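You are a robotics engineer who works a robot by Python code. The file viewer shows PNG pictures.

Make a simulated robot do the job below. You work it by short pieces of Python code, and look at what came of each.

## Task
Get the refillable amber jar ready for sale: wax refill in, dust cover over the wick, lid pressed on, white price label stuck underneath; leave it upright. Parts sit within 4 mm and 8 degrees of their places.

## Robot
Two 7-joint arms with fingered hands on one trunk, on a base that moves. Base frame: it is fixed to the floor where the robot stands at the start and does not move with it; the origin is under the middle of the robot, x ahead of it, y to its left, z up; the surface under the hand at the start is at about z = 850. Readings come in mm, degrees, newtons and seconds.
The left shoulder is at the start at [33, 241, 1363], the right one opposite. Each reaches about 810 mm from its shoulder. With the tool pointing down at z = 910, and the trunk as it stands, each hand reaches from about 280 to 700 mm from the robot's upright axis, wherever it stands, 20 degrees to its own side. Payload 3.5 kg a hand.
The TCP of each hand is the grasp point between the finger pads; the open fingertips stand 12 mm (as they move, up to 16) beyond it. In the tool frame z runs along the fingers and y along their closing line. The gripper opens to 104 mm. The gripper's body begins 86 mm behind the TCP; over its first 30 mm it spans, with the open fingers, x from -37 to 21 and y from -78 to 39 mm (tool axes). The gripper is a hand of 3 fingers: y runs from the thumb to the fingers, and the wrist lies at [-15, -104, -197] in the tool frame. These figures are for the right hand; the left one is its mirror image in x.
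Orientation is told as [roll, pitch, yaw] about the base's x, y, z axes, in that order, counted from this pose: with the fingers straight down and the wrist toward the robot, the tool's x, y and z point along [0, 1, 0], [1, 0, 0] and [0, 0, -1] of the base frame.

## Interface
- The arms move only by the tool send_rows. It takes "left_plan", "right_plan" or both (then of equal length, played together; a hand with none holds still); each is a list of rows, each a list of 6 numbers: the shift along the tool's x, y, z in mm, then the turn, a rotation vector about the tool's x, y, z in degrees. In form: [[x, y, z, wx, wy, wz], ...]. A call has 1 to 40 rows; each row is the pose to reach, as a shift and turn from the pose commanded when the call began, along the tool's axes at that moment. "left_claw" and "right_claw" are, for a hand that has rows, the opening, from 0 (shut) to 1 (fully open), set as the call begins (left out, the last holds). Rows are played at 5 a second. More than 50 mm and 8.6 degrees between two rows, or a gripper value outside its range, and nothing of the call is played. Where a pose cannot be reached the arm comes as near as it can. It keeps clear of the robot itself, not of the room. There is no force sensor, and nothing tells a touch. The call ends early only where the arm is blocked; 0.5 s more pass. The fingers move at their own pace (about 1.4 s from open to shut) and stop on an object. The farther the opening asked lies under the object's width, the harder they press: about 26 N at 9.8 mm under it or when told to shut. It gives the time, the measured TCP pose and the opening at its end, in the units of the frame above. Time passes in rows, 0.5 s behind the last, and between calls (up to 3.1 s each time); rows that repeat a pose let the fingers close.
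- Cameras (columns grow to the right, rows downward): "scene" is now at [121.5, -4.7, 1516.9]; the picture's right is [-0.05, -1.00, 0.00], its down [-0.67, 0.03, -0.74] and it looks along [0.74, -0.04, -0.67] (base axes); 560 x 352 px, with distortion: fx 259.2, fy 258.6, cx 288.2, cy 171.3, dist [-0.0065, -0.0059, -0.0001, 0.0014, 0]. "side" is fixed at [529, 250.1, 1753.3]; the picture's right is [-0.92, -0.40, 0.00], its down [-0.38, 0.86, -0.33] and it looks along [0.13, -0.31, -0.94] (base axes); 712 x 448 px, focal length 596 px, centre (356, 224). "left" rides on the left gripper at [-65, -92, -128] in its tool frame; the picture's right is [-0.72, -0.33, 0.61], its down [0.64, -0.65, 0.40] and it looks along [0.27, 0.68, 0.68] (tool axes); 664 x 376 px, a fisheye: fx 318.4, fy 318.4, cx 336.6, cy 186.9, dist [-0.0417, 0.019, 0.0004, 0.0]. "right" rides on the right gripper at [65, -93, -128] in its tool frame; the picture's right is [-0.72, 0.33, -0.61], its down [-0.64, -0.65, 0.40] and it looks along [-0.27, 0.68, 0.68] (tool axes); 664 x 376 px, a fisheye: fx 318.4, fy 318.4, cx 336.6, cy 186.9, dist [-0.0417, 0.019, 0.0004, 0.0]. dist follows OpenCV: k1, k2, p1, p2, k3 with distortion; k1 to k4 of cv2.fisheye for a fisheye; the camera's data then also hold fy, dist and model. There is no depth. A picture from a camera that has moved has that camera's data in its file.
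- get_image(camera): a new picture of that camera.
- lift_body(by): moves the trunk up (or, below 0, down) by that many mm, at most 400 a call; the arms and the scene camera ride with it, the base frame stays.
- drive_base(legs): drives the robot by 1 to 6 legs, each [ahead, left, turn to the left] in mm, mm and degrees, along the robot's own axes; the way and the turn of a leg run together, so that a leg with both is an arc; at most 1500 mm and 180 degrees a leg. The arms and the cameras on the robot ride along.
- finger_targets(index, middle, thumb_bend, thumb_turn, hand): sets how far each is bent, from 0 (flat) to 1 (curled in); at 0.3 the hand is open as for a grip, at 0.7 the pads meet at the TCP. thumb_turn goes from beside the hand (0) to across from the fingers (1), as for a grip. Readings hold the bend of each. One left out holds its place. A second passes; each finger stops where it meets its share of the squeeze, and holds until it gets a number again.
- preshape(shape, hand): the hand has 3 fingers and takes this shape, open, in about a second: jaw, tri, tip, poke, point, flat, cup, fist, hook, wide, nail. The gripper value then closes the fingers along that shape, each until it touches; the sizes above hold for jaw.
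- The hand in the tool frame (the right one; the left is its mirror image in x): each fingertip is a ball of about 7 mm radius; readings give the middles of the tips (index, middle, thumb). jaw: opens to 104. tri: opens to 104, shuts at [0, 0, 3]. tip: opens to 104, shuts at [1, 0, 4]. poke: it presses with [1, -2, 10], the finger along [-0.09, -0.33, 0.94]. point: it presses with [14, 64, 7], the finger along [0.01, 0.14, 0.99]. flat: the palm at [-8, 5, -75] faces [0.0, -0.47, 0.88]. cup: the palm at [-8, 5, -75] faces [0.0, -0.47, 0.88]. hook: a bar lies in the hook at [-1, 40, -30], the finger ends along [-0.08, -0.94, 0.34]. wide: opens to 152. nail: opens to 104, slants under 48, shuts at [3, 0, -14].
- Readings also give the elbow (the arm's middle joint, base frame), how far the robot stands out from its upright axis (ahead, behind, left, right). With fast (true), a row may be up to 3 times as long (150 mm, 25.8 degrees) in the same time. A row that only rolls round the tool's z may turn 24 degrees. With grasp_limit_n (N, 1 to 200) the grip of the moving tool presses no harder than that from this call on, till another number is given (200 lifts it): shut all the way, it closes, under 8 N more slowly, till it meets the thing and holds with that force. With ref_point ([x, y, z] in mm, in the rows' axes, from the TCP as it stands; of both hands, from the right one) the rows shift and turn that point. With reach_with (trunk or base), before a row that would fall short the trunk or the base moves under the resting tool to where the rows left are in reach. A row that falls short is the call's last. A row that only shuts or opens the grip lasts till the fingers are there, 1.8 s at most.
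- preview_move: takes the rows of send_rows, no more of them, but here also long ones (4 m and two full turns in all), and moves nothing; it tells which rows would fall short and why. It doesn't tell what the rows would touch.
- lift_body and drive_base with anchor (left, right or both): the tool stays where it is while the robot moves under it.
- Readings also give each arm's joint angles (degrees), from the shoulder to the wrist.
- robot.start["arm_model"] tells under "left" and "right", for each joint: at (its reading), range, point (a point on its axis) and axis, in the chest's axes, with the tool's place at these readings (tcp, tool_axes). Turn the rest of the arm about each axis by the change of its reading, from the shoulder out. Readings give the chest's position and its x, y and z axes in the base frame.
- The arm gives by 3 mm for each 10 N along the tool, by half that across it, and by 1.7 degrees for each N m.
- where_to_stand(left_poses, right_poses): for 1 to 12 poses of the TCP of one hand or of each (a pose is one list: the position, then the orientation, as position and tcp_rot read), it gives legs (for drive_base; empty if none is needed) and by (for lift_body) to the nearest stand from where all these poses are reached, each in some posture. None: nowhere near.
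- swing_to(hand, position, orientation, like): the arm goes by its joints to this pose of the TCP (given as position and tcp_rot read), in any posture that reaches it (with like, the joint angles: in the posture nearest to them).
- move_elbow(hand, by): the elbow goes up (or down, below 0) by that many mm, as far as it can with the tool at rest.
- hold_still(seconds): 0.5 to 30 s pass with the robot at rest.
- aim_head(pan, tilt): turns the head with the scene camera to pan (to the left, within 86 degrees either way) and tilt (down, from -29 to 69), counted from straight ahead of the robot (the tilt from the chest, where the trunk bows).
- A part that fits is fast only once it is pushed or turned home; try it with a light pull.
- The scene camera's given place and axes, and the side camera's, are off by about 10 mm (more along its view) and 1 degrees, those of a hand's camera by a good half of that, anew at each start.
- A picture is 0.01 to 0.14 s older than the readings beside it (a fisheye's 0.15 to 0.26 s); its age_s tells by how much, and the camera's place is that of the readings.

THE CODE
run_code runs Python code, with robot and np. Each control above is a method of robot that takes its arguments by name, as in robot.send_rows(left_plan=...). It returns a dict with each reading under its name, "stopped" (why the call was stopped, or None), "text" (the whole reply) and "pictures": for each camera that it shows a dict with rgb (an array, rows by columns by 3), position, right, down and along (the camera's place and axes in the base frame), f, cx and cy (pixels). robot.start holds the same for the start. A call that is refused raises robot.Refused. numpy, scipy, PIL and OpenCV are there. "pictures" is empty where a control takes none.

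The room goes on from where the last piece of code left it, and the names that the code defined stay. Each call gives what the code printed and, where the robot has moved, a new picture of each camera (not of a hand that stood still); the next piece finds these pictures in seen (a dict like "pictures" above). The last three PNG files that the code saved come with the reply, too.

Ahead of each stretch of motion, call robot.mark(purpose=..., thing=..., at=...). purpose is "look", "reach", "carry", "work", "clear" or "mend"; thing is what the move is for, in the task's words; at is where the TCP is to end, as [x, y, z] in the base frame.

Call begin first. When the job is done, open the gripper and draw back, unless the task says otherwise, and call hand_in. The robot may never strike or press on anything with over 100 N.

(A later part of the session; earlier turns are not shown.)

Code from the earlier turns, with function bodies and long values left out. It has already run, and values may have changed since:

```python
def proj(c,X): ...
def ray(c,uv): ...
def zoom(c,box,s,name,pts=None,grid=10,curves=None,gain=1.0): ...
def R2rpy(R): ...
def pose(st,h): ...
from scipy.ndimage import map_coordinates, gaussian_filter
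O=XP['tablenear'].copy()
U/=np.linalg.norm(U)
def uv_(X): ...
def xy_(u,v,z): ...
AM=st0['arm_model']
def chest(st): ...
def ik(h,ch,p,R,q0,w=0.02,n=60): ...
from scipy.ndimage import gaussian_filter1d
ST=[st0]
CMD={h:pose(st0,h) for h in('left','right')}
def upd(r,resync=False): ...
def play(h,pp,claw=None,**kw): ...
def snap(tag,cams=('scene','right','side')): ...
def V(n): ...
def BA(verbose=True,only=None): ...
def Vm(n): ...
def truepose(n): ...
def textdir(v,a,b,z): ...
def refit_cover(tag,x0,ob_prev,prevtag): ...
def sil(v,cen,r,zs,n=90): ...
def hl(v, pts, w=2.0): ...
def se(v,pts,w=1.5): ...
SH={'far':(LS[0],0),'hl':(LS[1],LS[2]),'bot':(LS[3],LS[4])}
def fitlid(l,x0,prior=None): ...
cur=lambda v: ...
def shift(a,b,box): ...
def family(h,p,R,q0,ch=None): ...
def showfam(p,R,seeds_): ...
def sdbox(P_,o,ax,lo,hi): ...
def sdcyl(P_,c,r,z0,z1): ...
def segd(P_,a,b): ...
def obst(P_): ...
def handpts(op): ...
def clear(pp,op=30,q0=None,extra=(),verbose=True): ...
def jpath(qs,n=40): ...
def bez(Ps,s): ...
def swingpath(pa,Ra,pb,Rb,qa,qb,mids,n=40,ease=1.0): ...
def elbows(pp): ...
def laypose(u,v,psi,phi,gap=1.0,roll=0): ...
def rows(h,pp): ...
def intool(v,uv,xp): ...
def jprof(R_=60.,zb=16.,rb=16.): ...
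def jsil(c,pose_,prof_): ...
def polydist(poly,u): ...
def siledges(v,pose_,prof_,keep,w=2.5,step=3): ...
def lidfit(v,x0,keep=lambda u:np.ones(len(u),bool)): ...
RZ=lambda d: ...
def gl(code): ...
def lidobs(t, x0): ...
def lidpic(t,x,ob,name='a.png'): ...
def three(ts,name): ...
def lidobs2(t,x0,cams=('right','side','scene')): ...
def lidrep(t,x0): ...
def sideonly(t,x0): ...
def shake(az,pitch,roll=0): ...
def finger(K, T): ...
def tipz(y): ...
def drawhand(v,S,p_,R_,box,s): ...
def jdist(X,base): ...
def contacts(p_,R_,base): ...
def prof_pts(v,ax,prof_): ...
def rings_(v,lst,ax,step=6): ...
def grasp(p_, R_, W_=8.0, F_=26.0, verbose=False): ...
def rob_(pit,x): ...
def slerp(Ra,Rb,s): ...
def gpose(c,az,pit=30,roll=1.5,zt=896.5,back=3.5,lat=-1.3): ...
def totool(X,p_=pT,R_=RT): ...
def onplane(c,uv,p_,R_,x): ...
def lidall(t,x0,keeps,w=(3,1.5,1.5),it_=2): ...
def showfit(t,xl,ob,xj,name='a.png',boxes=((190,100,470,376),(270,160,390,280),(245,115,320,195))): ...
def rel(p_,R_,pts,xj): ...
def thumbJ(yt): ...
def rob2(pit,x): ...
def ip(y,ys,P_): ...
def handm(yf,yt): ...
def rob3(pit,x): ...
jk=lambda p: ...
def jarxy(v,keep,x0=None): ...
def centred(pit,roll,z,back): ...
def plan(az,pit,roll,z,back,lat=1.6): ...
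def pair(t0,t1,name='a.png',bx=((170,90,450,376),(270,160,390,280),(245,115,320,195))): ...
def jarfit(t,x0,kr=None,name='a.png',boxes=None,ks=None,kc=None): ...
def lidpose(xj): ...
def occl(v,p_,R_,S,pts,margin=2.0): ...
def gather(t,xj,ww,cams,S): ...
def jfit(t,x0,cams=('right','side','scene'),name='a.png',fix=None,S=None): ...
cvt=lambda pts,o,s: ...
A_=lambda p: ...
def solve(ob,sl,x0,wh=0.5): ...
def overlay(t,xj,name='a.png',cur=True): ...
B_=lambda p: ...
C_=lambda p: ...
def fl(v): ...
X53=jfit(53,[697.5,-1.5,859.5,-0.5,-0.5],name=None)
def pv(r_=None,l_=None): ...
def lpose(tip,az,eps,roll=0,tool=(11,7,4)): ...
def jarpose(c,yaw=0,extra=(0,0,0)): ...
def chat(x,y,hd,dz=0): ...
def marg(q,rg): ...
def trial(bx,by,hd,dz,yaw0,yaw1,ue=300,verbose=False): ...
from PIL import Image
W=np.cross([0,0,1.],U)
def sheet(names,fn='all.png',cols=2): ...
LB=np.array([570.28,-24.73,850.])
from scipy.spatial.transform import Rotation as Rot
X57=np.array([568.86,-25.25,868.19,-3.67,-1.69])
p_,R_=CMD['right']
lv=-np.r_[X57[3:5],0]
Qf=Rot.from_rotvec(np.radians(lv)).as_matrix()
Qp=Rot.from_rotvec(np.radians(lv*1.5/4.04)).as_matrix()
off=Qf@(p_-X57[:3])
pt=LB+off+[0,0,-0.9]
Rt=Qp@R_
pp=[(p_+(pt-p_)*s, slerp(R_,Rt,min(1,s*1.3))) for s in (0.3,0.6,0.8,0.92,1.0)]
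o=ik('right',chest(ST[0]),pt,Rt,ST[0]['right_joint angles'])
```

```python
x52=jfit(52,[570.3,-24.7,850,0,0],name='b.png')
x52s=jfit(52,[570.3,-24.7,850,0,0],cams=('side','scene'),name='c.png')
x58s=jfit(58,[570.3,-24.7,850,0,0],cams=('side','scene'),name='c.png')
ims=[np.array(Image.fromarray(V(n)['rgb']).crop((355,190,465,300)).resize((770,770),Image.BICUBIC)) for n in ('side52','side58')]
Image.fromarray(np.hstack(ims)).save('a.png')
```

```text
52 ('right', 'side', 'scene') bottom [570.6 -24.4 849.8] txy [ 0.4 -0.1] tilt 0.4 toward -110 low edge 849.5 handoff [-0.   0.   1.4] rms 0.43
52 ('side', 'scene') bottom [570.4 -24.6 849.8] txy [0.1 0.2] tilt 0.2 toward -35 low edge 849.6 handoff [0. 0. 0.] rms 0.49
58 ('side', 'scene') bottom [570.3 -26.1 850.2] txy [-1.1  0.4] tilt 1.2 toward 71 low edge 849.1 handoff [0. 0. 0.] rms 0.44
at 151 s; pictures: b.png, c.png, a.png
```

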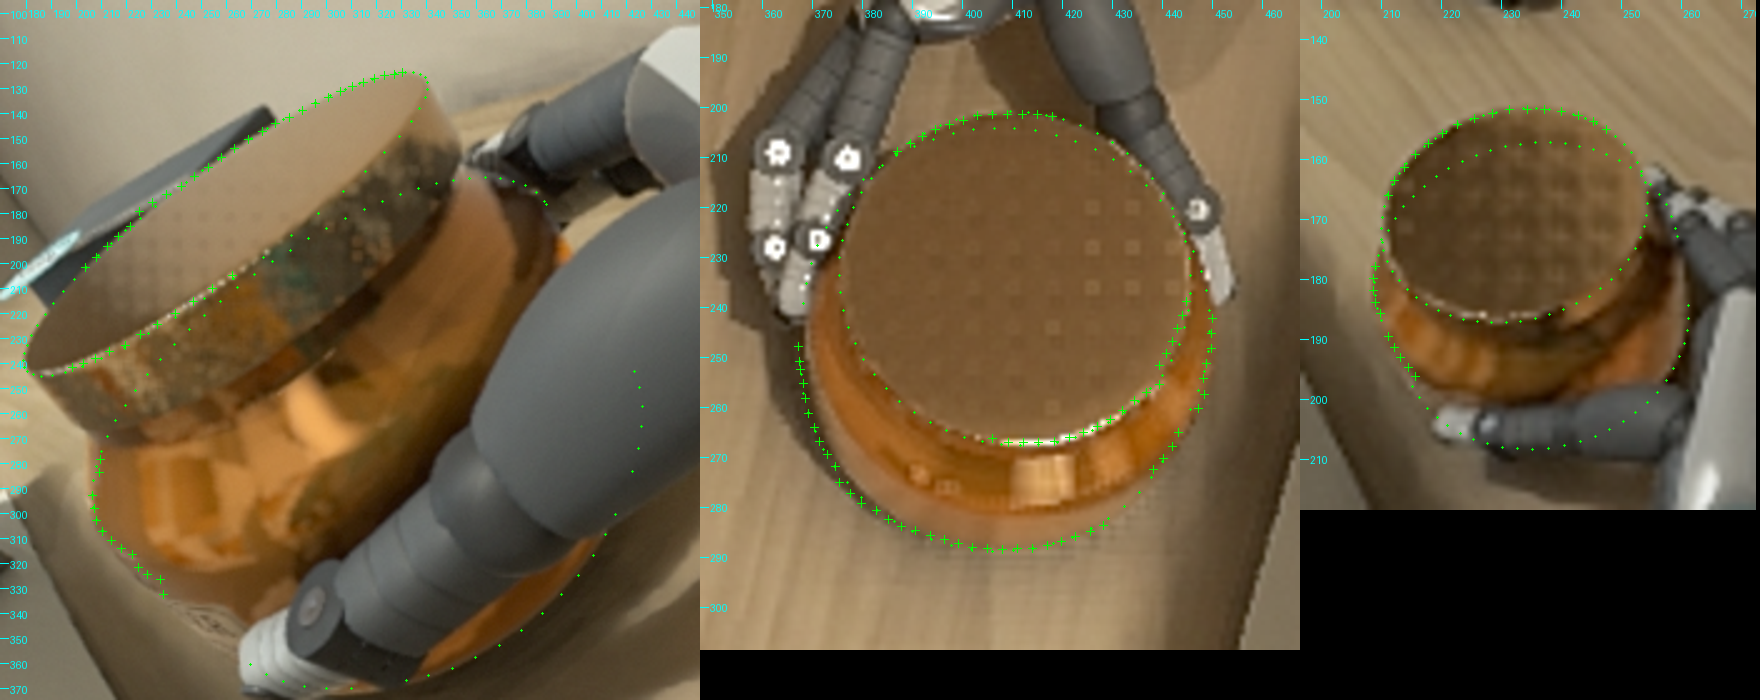

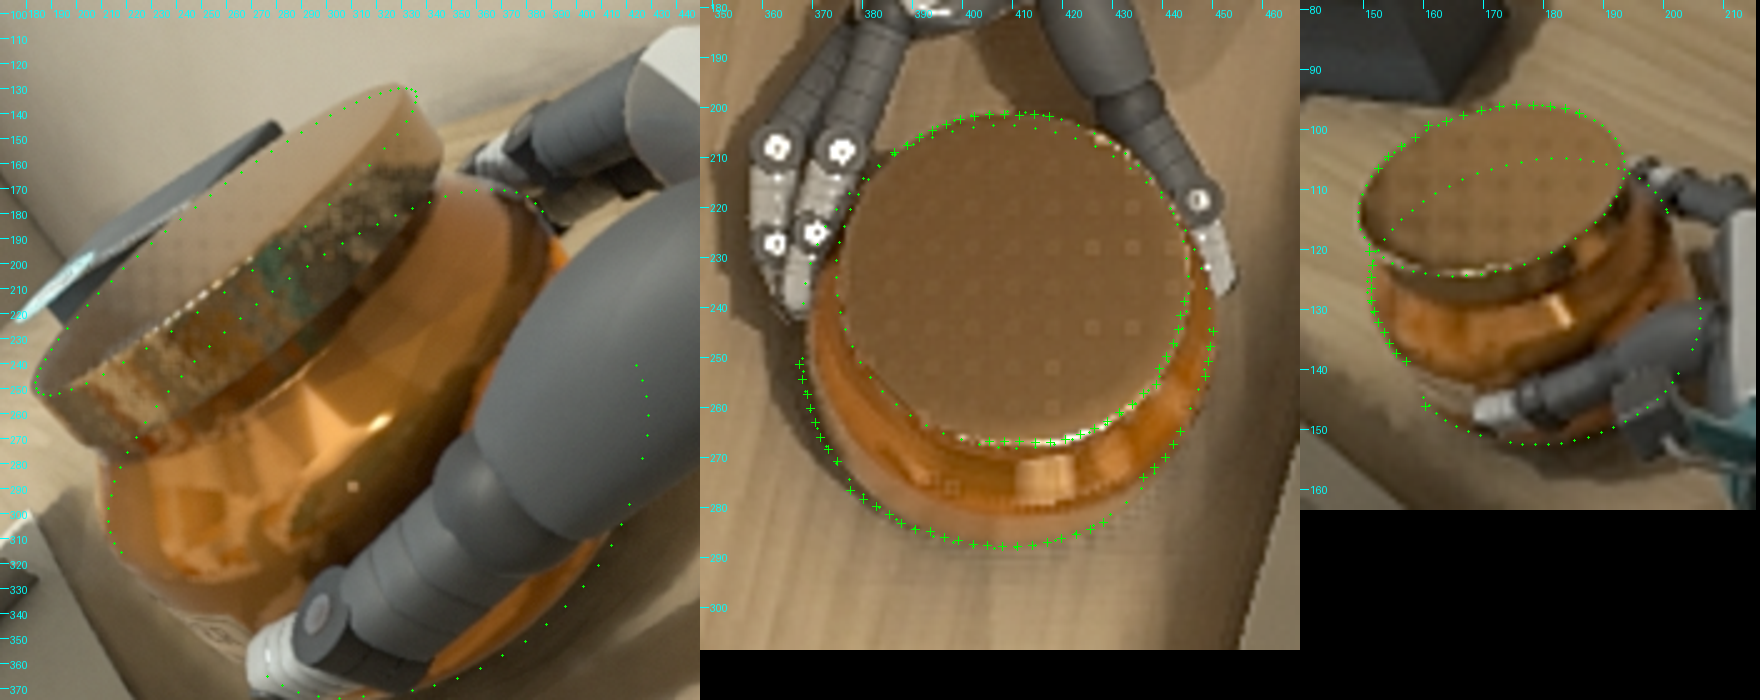

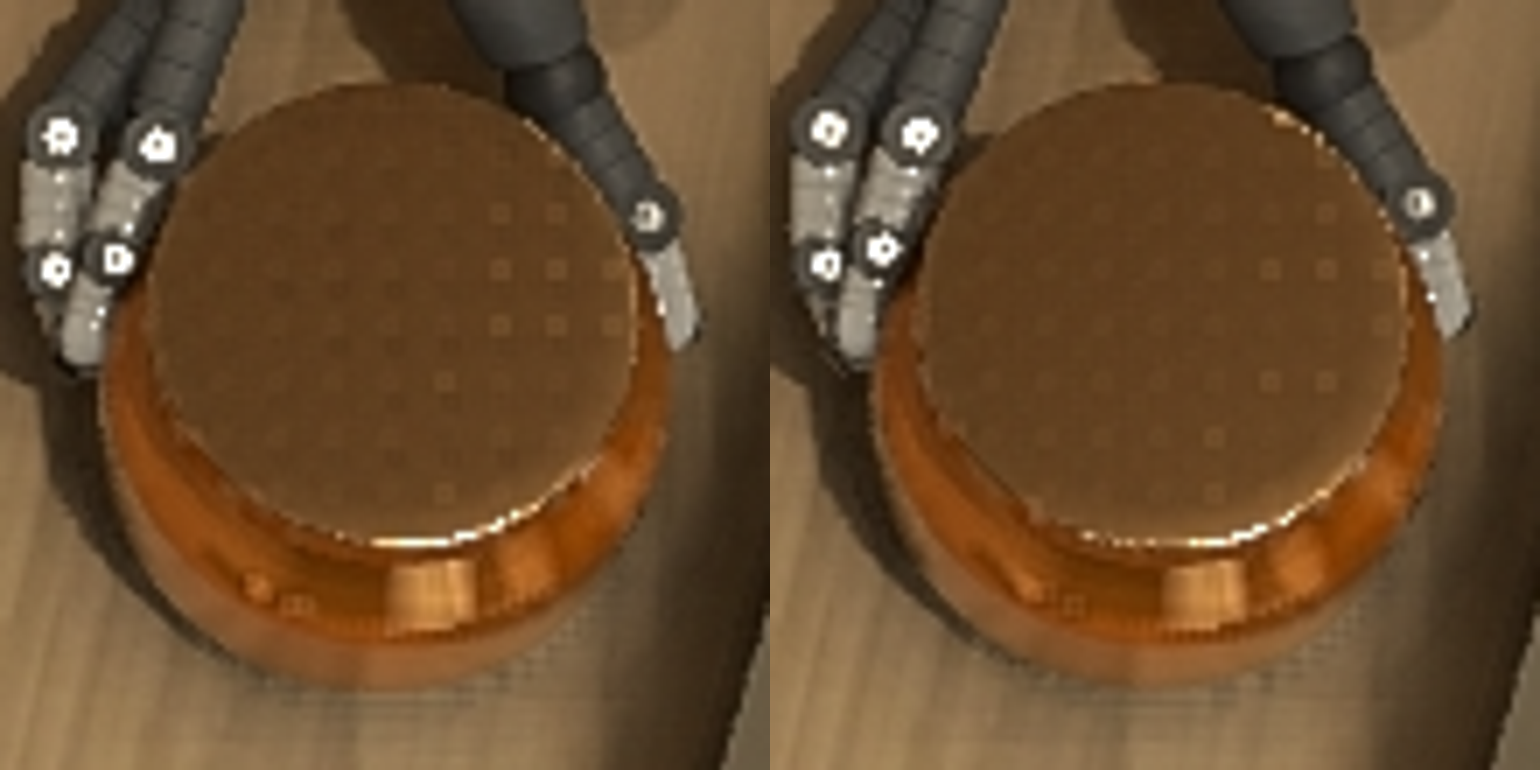

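```python
p_,R_=CMD['right']
pp=[(p_-W*d+[0,0,z],R_) for d,z in [(1,-1.0),(5,-1.4),(11,-1.4),(17,-1.4),(24,-1.4),(34,-1.4),(46,-1.4),(56,-1.4),(60,-1.4)]]
robot.mark(purpose='mend',thing='white price label',at=[float(x) for x in pp[-1][0].round()])
r=play('right',pp)
snap('59')
g=LB-W*60
x59=jfit(59,[g[0],g[1],850,0,0],name='a.png'); print(uv_(x59[:3]))
Image.fromarray(V('side59')['rgb']).crop((335,140,485,300)).resize((900,960),Image.BICUBIC).save('b.png')
```

```text
t 152.9 stopped None | right [592.1 -95.5 893.2] uv [352.05 130.51 893.2 ] rot [78.0, -5.7, 24.8] w 106.0 err [-0.3   1.61  2.27] [0.08 0.04 0.16]
   q [16.5, 7.6, -28.0, 88.8, -59.2, -29.0, 149.1] elbow [ 307. -366.  919.] tips [[6.3, 52.6, 4.5], [-11.9, 53.6, 4.6], [-1.3, -70.0, -2.3]] bend [0.33, 0.34, 0.07, 0.97] chest [356.9, -619.9, 1213.1]
59 ('right', 'side', 'scene') bottom [579.1 -81.9 849.1] txy [0.5 0.1] tilt 0.5 toward -84 low edge 848.7 handoff [-0.7  0.9  2.7] rms 0.41
[[341.68 146.28 849.09]]
at 153 s; pictures: scene, right, side, a.png, b.png
```

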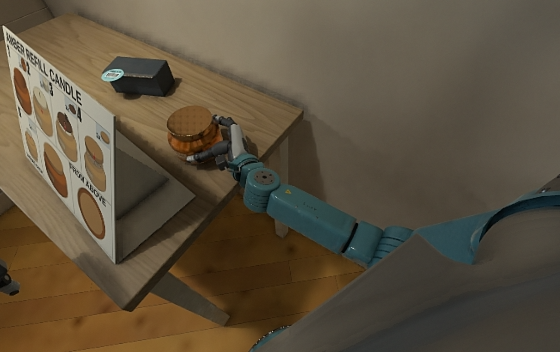

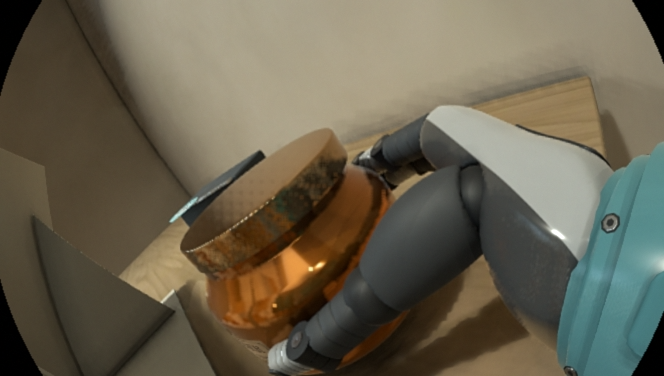

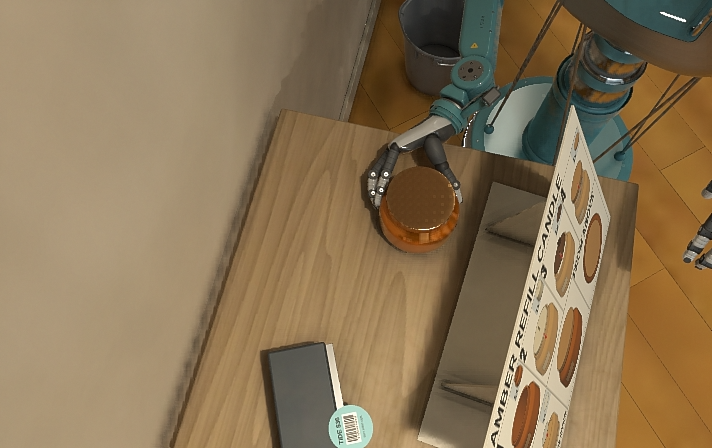

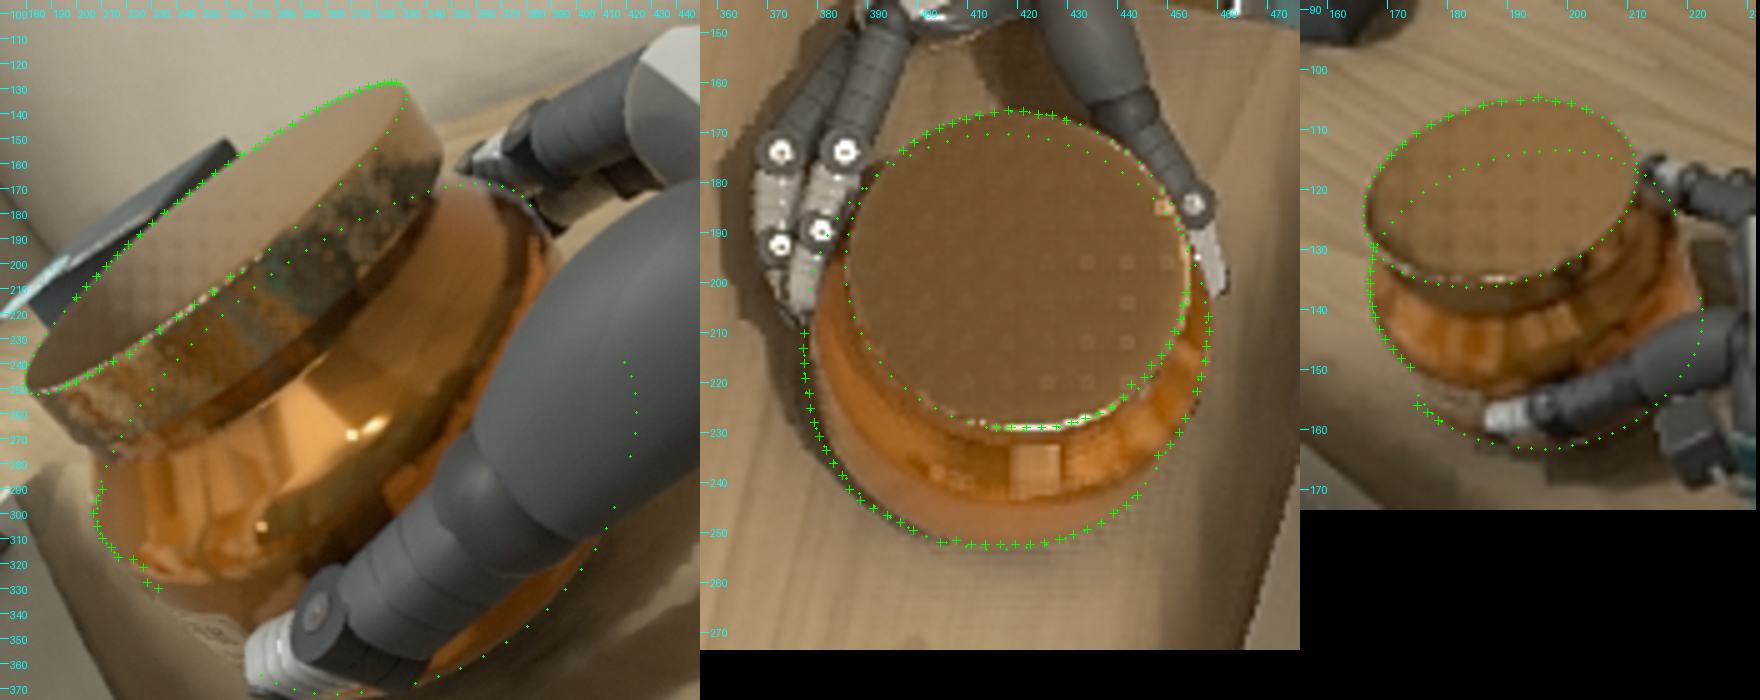

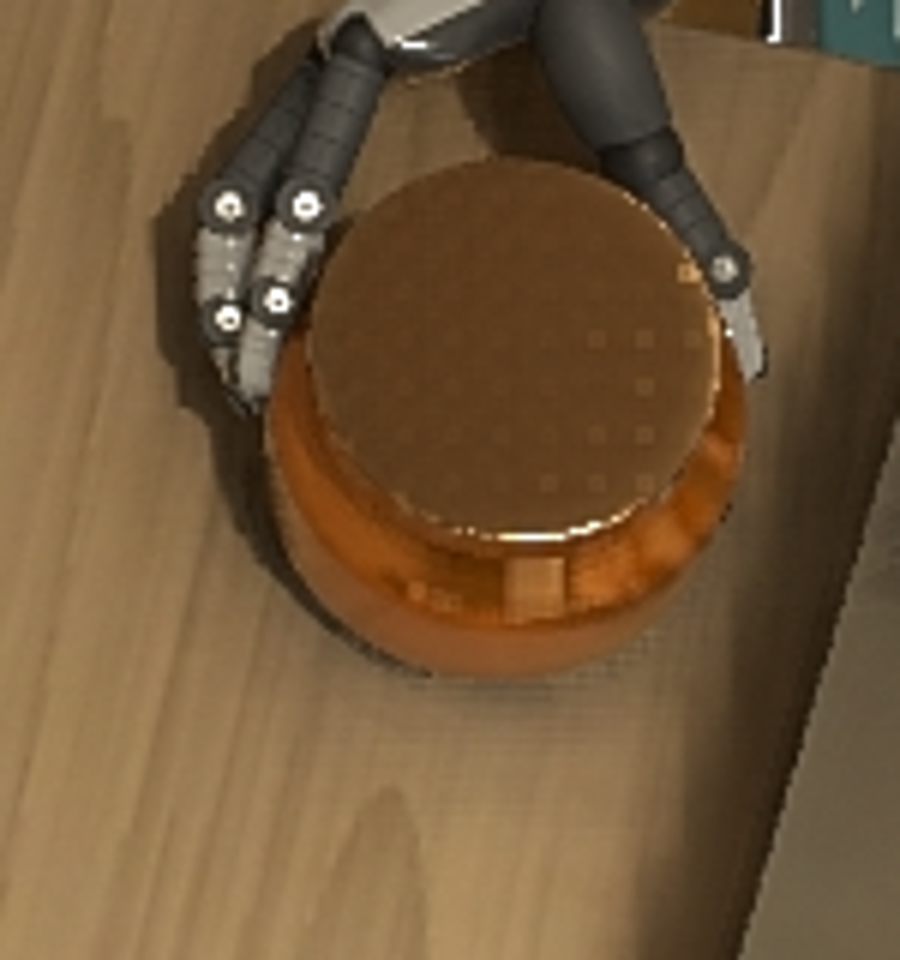

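```python
def rectuv(name,u0,u1,v0,v1,z,s=4):
    c=V(name)
    uu,vv=np.meshgrid(np.arange(u0,u1,1/s),np.arange(v1,v0,-1/s))
    X=O[None]*[1,1,0]+uu.reshape(-1,1)*U+vv.reshape(-1,1)*W+[0,0,z]
    p=proj(c,X)
    im=np.stack([map_coordinates(c['rgb'][...,k].astype(float),[p[:,1],p[:,0]],order=3,mode='nearest') for k in range(3)],1)
    return np.clip(im,0,255).reshape(uu.shape+(3,)).astype(np.uint8)
ims=[]
for n in ('side0','side59','scene59','scene3','right3'):
    im=rectuv(n,100,500,-50,25,850,3.5); im[int(25*3.5),::12]=[0,255,0]; ims.append(im)
Image.fromarray(np.vstack(ims)).save('a.png')
im=rectuv('side0',200,480,-15,15,850,4).astype(float)
for a in range(0,280,35):
    prof=im[:,a*4:(a+35)*4].mean(1); g=np.linalg.norm(np.gradient(gaussian_filter1d(prof,2,axis=0),axis=0),axis=1)
    print(200+a+17, 15-np.argmax(g)/4)
```

```text
217 0.25
252 0.25
287 2.0
322 1.75
357 1.5
392 1.75
427 1.5
462 2.25
at 153 s; pictures: a.png
```

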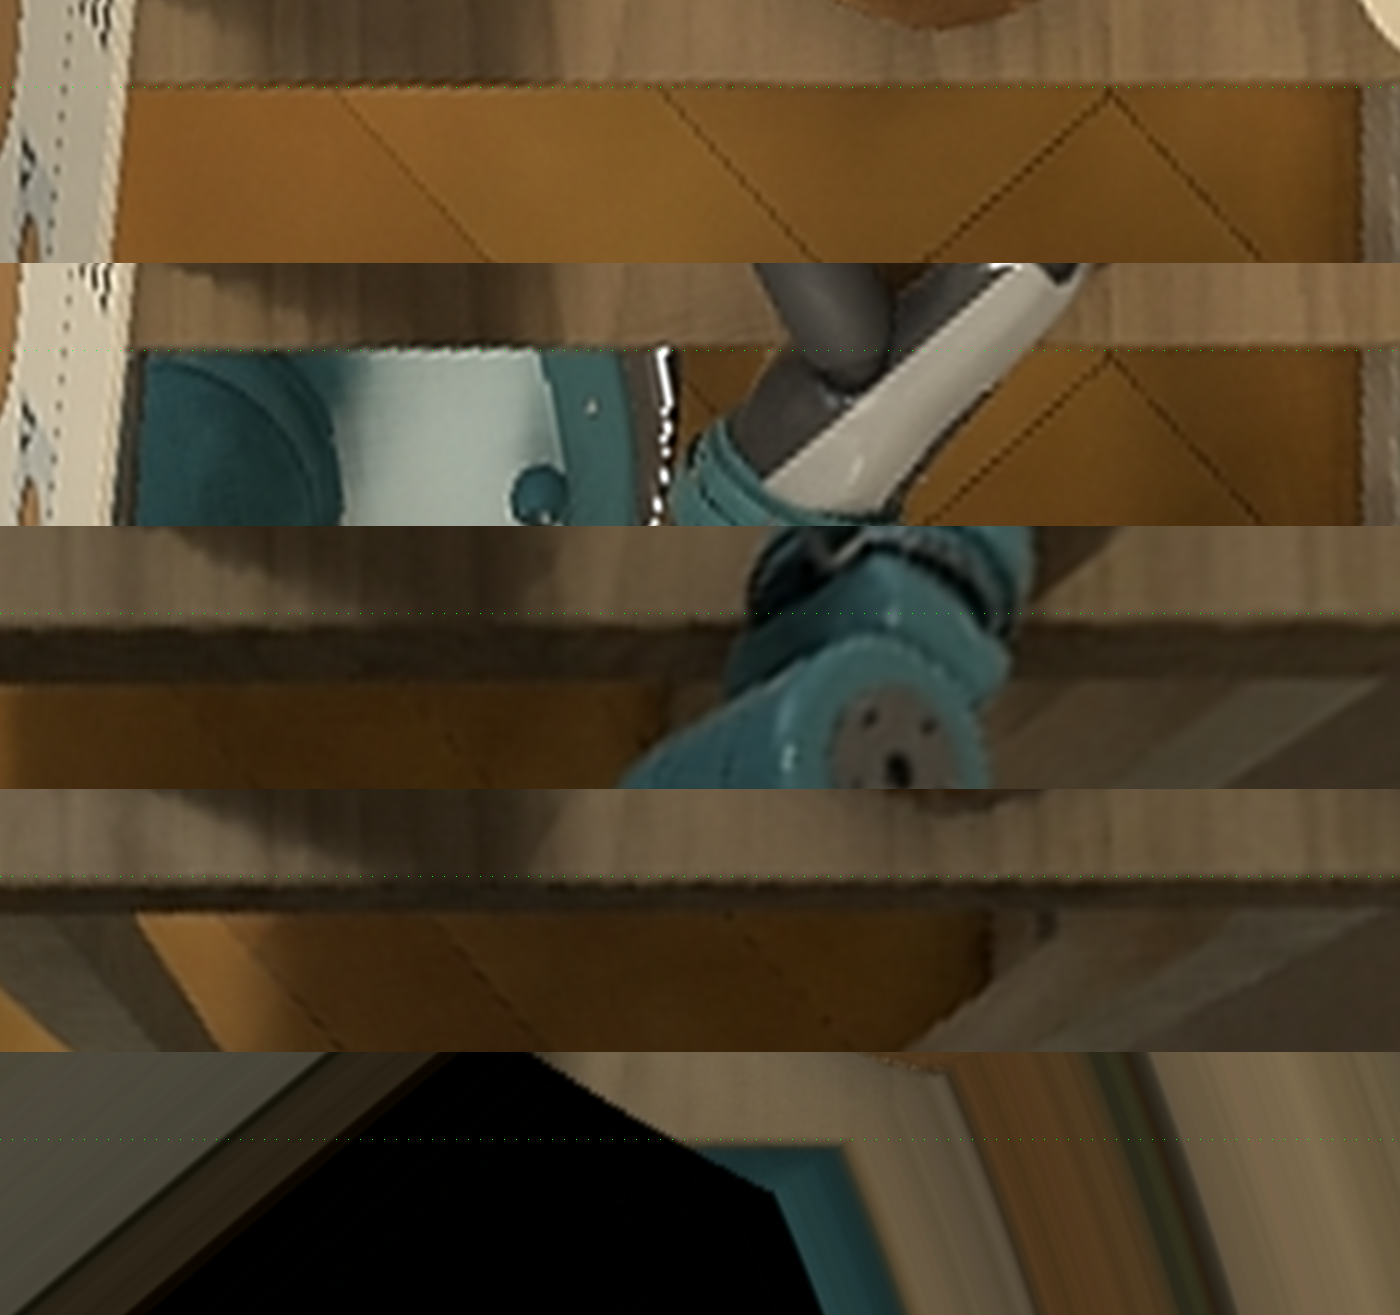

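```python
ch=chest(ST[0])
rgL=np.array(AM['left']['range']); 
def mirror(S): return [(np.array(p,float)*[-1,1,1],r_) for p,r_,*_ in S]
# poke-like left hand model (right-hand coordinates, mirrored)
def seg(a,b,r0,r1,n=6): return [(np.array(a)+(np.array(b)-np.array(a))*s, r0+(r1-r0)*s) for s in np.linspace(0,1,n)]
POKE=seg((12,28,-77),(6,22,-34),10,8.5)+seg((6,22,-34),(3,9,-12),7.5,7)+seg((3,9,-12),(1.6,0.3,3.4),7,7)\
   +seg((-10,31,-75),(-14,30,-30),10,9)+seg((-14,30,-30),(-14,0,-22),9,8)\
   +seg((6,-29,-92),(0,-41,-52),14.5,13)+seg((0,-41,-52),(0,-15,-25),11,9)\
   +[((-3,20,-85),24),((-8,-30,-90),24),((-8,-20,-115),35),((-12,-60,-150),42),((-15,-104,-197),48),((65,-93,-128),26),((30,-100,-150),22)]
LH=mirror(POKE)
RH=[(np.array(p,float),r_) for p,r_,n in handm(54,69.7)]+[(np.array(p,float),r_) for p,r_ in [((-8,-20,-115),35),((-12,-60,-150),42),((-15,-104,-197),48),((65,-93,-128),26),((30,-100,-150),22)]]
def armsph(J): return seg(J[1],J[3],52,48,7)+seg(J[3],J[5],48,42,7)
def world(S,p,R): return [(p+R@x,r_) for x,r_ in S]
def sd_box(P,lo,hi):
    d=np.maximum(np.array(lo)-P,P-np.array(hi)); return np.linalg.norm(np.maximum(d,0),axis=1)+np.minimum(d.max(1),0)
def lclear(p,R,J,Rs,jc,skip=14):
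    S=world(LH,p,R); A=armsph(J)
    P=np.array([s[0] for s in S+A]); rr=np.array([s[1] for s in S+A]); Q=uv_(P)
    o={}
    d=sd_box(Q,(0,-1,819),(610,1100,850))-rr; m=np.ones(len(P),bool); m[12:18]=False
    o['table']=d[m].min(); o['tabletip']=d[~m].min()
    o['card']=min((sd_box(Q,(35,42,850),(242,480,870))-rr).min(), (np.array([ (sd_box(Q,(40+150*s-12,48,850+266*s-12),(240-50*s,480,850+266*s+12))-rr).min() for s in np.linspace(0,1,12)])).min())
    o['leg']=(sd_box(Q,(15,15,0),(95,110,820))-rr).min()
    PR=np.array([s[0] for s in Rs]); r2=np.array([s[1] for s in Rs])
    o['right']=(np.linalg.norm(P[:,None]-PR[None],axis=2)-rr[:,None]-r2[None]).min()
    dr=np.linalg.norm(P[:,:2]-jc[:2],axis=1)-60; dz=np.abs(P[:,2]-(jc[2]+46))-46
    dj=np.hypot(np.maximum(dr,0),np.maximum(dz,0))+np.minimum(np.maximum(dr,dz),0)-rr
    o['jar']=dj[m].min()
    return {k:int(round(v)) for k,v in o.items()}
pR,RR_=CMD['right']
TIPL=np.array([-1.6,0.3,3.4])
res=[]
for ue in (300,325,345):
    jc=xy_(ue,6,850); pr=pR+(jc-np.r_[x59[:2],850])
    oR=ik('right',ch,pr,RR_,ST[0]['right_joint angles']); Rs=world(RH,pr,RR_)+armsph(oR[2])
    for az in (45,60,75):
        for eps in (35,45,55):
            for roll in (-30,0,30):
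                p,R=lpose(xy_(ue,-12,846),az,eps,roll,TIPL)
                o=ik('left',ch,p,R,[11,0,-56,76,-108,-28,-66])
                p2,R2=lpose(xy_(ue,-16,806),az,eps,roll,TIPL)
                o2=ik('left',ch,p2,R2,o[0])
                if o[1]<0.5 and o2[1]<0.5:
                    print(ue,az,eps,roll,o[0].round(),o2[0].round(),lclear(p,R,o[2],Rs,jc),'camz',round((p+R@[-65,-92,-128])[2]))
```

```text
300 45 35 -30 [  29.    9.  -77.   72. -113.  -29.  -15.] [  31.    5.  -84.   59. -118.  -37.   -4.] {'table': -17, 'tabletip': 4, 'card': 34, 'leg': 15, 'right': 21, 'jar': -3} camz 810
300 45 35 0 [  13.   -2.  -58.   71. -109.  -28.  -63.] [  18.   -4.  -65.   57. -115.  -37.  -49.] {'table': 7, 'tabletip': 4, 'card': 67, 'leg': 54, 'right': 19, 'jar': -4} camz 846
300 45 35 30 [  12.  -14.  -53.   55. -118.  -47.  -83.] [  18.  -19.  -57.   33. -122.  -57.  -69.] {'table': 4, 'tabletip': 4, 'card': 66, 'leg': 113, 'right': 27, 'jar': -1} camz 862
300 45 45 -30 [  33.    4.  -85.   56. -124.  -46.   -1.] [  33.   -5.  -90.   35. -127.  -56.    9.] {'table': 5, 'tabletip': 4, 'card': 44, 'leg': 19, 'right': 32, 'jar': 5} camz 787
300 45 45 0 [  21.   -4.  -69.   55. -120.  -45.  -41.] [  25.  -12.  -74.   32. -124.  -56.  -28.] {'table': 6, 'tabletip': 4, 'card': 71, 'leg': 50, 'right': 31, 'jar': 4} camz 818
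300 60 35 -30 [  18.   -0.  -66.   69. -109.  -34.  -32.] [  21.   -4.  -72.   54. -115.  -42.  -20.] {'table': 12, 'tabletip': 4, 'card': 72, 'leg': 50, 'right': 23, 'jar': -2} camz 810
300 60 35 0 [  10.  -13.  -54.   61. -111.  -42.  -67.] [  15.  -16.  -58.   44. -115.  -50.  -54.] {'table': 9, 'tabletip': 4, 'card': 72, 'leg': 98, 'right': 22, 'jar': -4} camz 846
300 60 45 -30 [  24.   -4.  -75.   52. -120.  -50.  -16.] [  27.  -15.  -80.   26. -124.  -61.   -2.] {'table': 10, 'tabletip': 4, 'card': 72, 'leg': 48, 'right': 33, 'jar': 5} camz 787
300 75 35 -30 [  14.  -12.  -61.   58. -110.  -46.  -39.] [  19.  -17.  -65.   39. -114.  -54.  -25.] {'table': 12, 'tabletip': 4, 'card': 72, 'leg': 94, 'right': 25, 'jar': -2} camz 810
325 45 35 -30 [  31.    5.  -78.   66. -113.  -29.  -14.] [  33.   -1.  -85.   51. -118.  -38.   -2.] {'table': -17, 'tabletip': 4, 'card': 34, 'leg': 38, 'right': 21, 'jar': -3} camz 810
325 45 35 0 [  16.   -6.  -59.   64. -110.  -30.  -61.] [  21.   -9.  -66.   48. -115.  -38.  -46.] {'table': 7, 'tabletip': 4, 'card': 67, 'leg': 68, 'right': 19, 'jar': -4} camz 846
325 60 35 -30 [  21.   -5.  -67.   62. -110.  -35.  -30.] [  24.  -10.  -73.   45. -115.  -43.  -17.] {'table': 12, 'tabletip': 4, 'card': 74, 'leg': 65, 'right': 23, 'jar': -2} camz 810
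325 60 35 0 [  14.  -18.  -55.   52. -112.  -44.  -64.] [  22.  -23.  -63.   29. -112.  -54.  -49.] {'table': 9, 'tabletip': 4, 'card': 92, 'leg': 110, 'right': 22, 'jar': -4} camz 846
345 45 35 -30 [  32.    1.  -79.   61. -113.  -30.  -12.] [  34.   -5.  -87.   44. -119.  -39.    1.] {'table': -17, 'tabletip': 4, 'card': 34, 'leg': 57, 'right': 21, 'jar': -3} camz 810
345 45 35 0 [  19.  -10.  -60.   58. -111.  -31.  -59.] [  24.  -14.  -68.   40. -116.  -40.  -43.] {'table': 7, 'tabletip': 4, 'card': 67, 'leg': 82, 'right': 19, 'jar': -4} camz 846
345 60 35 -30 [  23.   -9.  -68.   55. -111.  -36.  -28.] [  27.  -15.  -75.   35. -116.  -45.  -13.] {'table': 12, 'tabletip': 4, 'card': 74, 'leg': 81, 'right': 23, 'jar': -2} camz 810
at 153 s; pictures: none, as the robot has not moved
```

```python
robot.mark(purpose='reach',thing='white price label',at=[float(x) for x in xy_(300,-16,800).round()])
r=robot.preshape(shape='poke',hand='left')
upd(r)
print(r['left_fingertips'],r['left_bend'],r['left_position'],r['left_tcp_rot'],r['right_position'],r['right_tcp_rot'],r['right_fingertips'],r['time_s'])
snap('60',cams=('scene','right','side','left'))
Image.fromarray(V('side60')['rgb']).crop((642,160,712,300)).resize((560,1120),Image.BICUBIC).save('a.png')
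```

```text
[[-1.4, 6.9, 4.2], [8.8, -2.0, -45.9], [-10.6, 1.3, -39.6]] [0.67, 0.92, 1.0, 0.95] [222.3, -174.9, 1005.6] [0.2, -13.7, 86.2] [592.2, -95.5, 893.1] [78.0, -5.7, 24.8] [[6.3, 52.6, 4.5], [-11.9, 53.6, 4.6], [-1.3, -70.0, -2.3]] 154.5
at 155 s; pictures: scene, left, side, a.png
```

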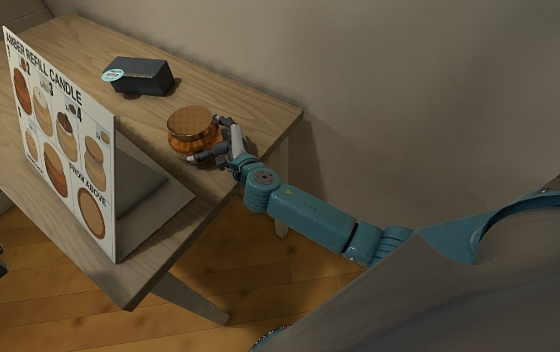

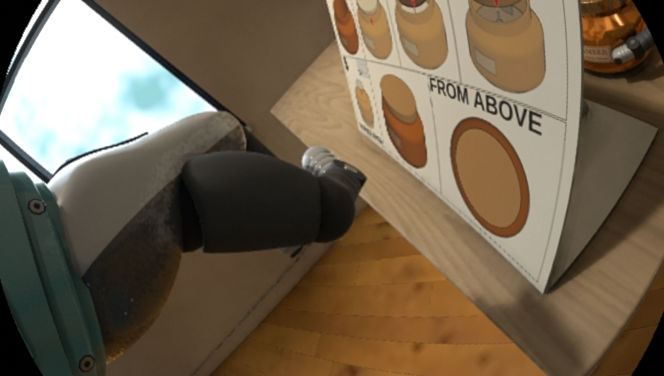

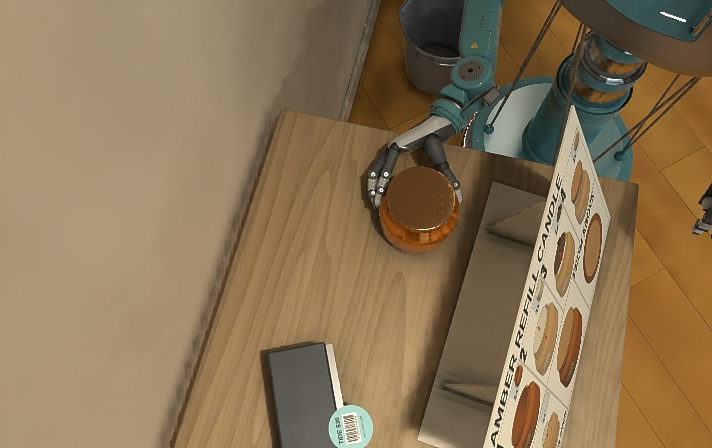

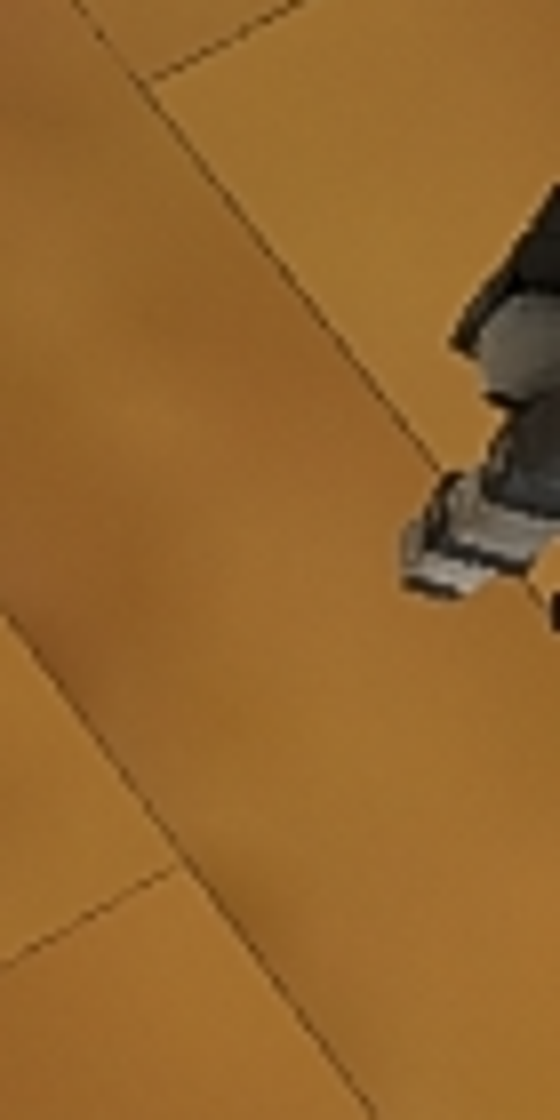

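```python
print(ST[0]['time_s'],ST[0].get('left_fingertips'),ST[0].get('left_bend'))
c=V('left60'); pL,RL=pose(ST[0],'left')
pts=[pL+RL@np.array(x) for x in ST[0]['left_fingertips']]+[pL+RL@np.array(x) for x in [(-6,-29,-92),(-1,-42.5,-50),(-12,28,-77)]]
pr=proj(c,np.array(pts)); print(pr.round())
zoom(c,(150,100,400,300),5,'a.png',pts=pr,gain=2.2)
o=RL.T@(c['position']-pL); print(o)
def rayt(px): 
    d=np.ravel(ray(c,px)); return RL.T@d/np.linalg.norm(d)
for px in [(325,208),(350,180),(318,158),(195,205)]:
    d=rayt(px); print(px,[ (o+d*t).round(0) for t in (90,100,110,120,130)])
```

```text
154.5 [[-1.4, 6.9, 4.2], [8.8, -2.0, -45.9], [-10.6, 1.3, -39.6]] [0.67, 0.92, 1.0, 0.95]
[[337. 241.]
 [259. 237.]
 [297. 210.]
 [188. 228.]
 [290. 304.]
 [226. 133.]]
[ -66.41  -91.91 -128.03]
(325, 208) [array([-36., -34., -66.]), array([-33., -27., -59.]), array([-30., -21., -52.]), array([-27., -15., -45.]), array([-23.,  -8., -39.])]
(350, 180) [array([-47., -31., -65.]), array([-44., -24., -58.]), array([-42., -17., -51.]), array([-40., -11., -44.]), array([-38.,  -4., -37.])]
(318, 158) [array([-44., -24., -73.]), array([-42., -17., -67.]), array([-39.,  -9., -61.]), array([-37.,  -2., -55.]), array([-34.,   6., -49.])]
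(195, 205) [array([-14., -27., -94.]), array([ -8., -20., -90.]), array([ -2., -13., -87.]), array([  4.,  -6., -83.]), array([ 10.,   1., -79.])]
at 155 s; pictures: a.png
```

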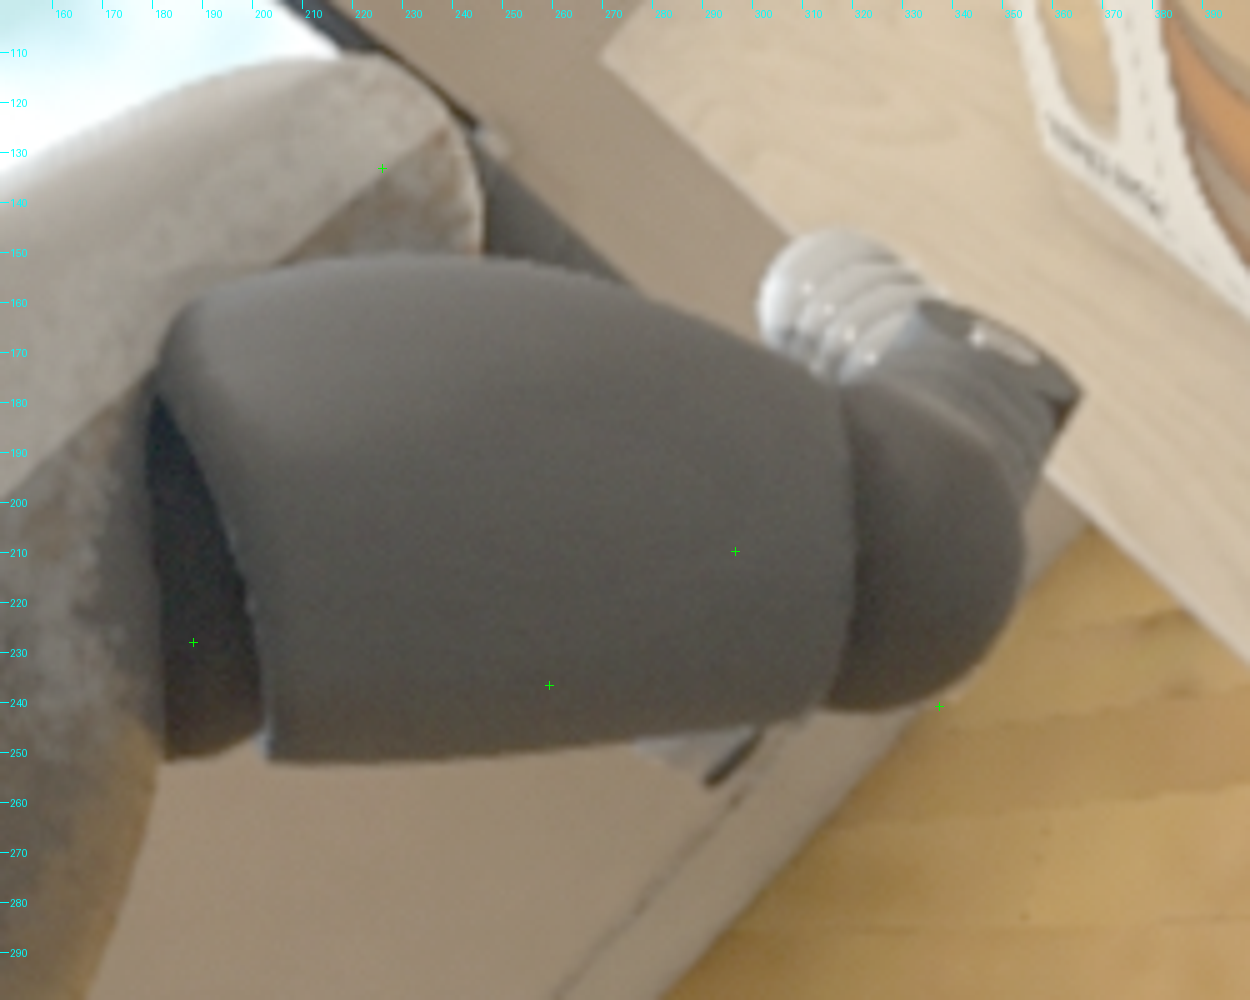

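```python
snap('61',cams=('left','side'))
print(ST[0]['time_s'],ST[0].get('left_fingertips'),ST[0].get('left_bend'))
c=V('left61'); pL,RL=pose(ST[0],'left')
pts=[pL+RL@np.array(x) for x in ST[0]['left_fingertips']]+[pL+RL@np.array(x) for x in [(-6,-29,-92),(-1,-42.5,-50),(-12,28,-77)]]
pr=proj(c,np.array(pts)); print(pr.round())
zoom(c,(150,100,400,300),5,'a.png',pts=pr,gain=2.2)
```

```text
154.5 [[-1.4, 6.9, 4.2], [8.8, -2.0, -45.9], [-10.6, 1.3, -39.6]] [0.67, 0.92, 1.0, 0.95]
[[337. 241.]
 [259. 237.]
 [297. 210.]
 [188. 228.]
 [290. 304.]
 [226. 133.]]
at 155 s; pictures: a.png
```

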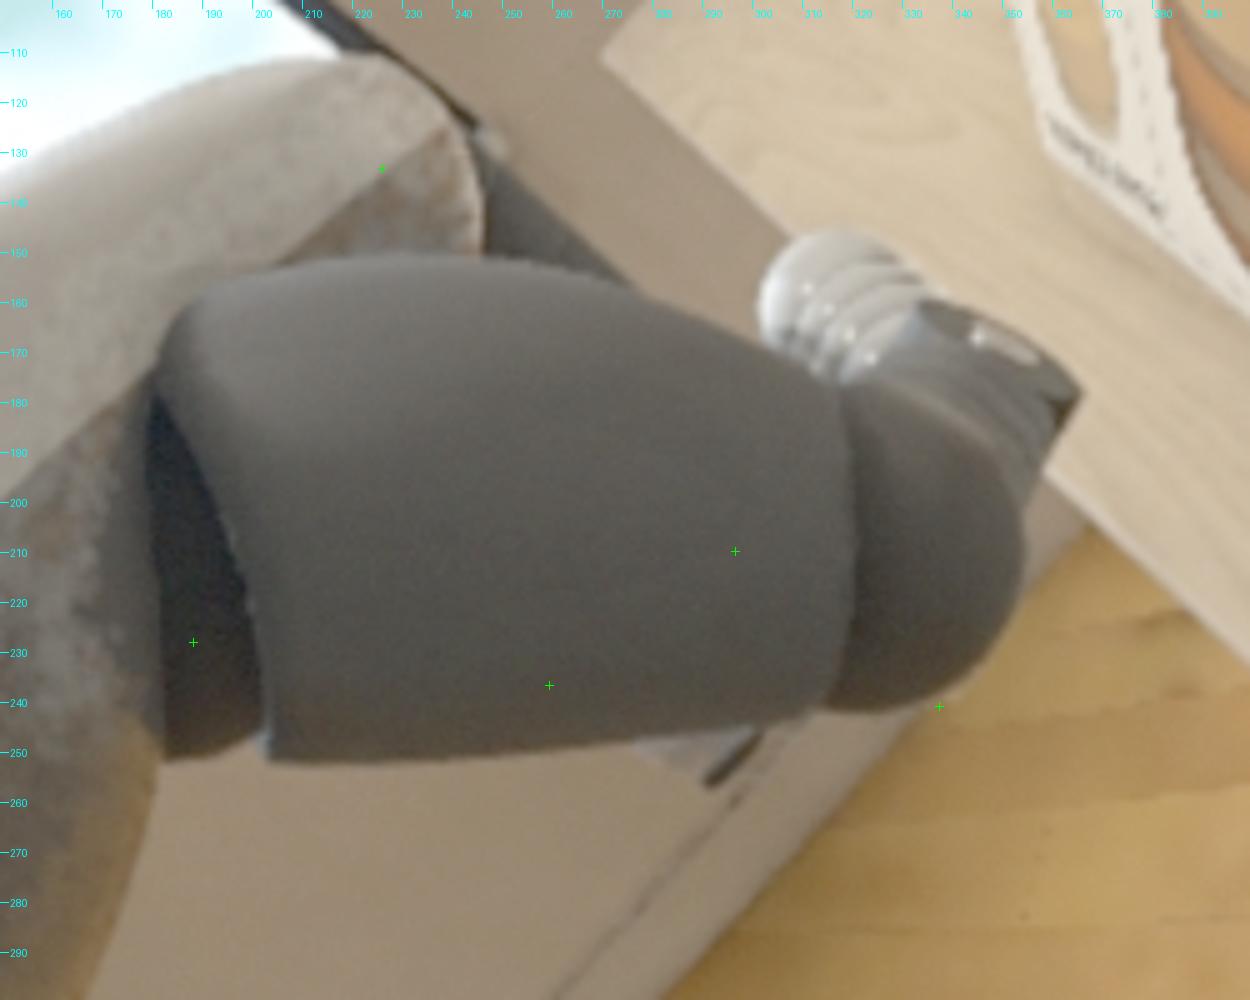

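```python
r=robot.get_image(camera='left')
print(r['text'])
```

```text
taken
at 155 s; pictures: none, as the robot has not moved
```

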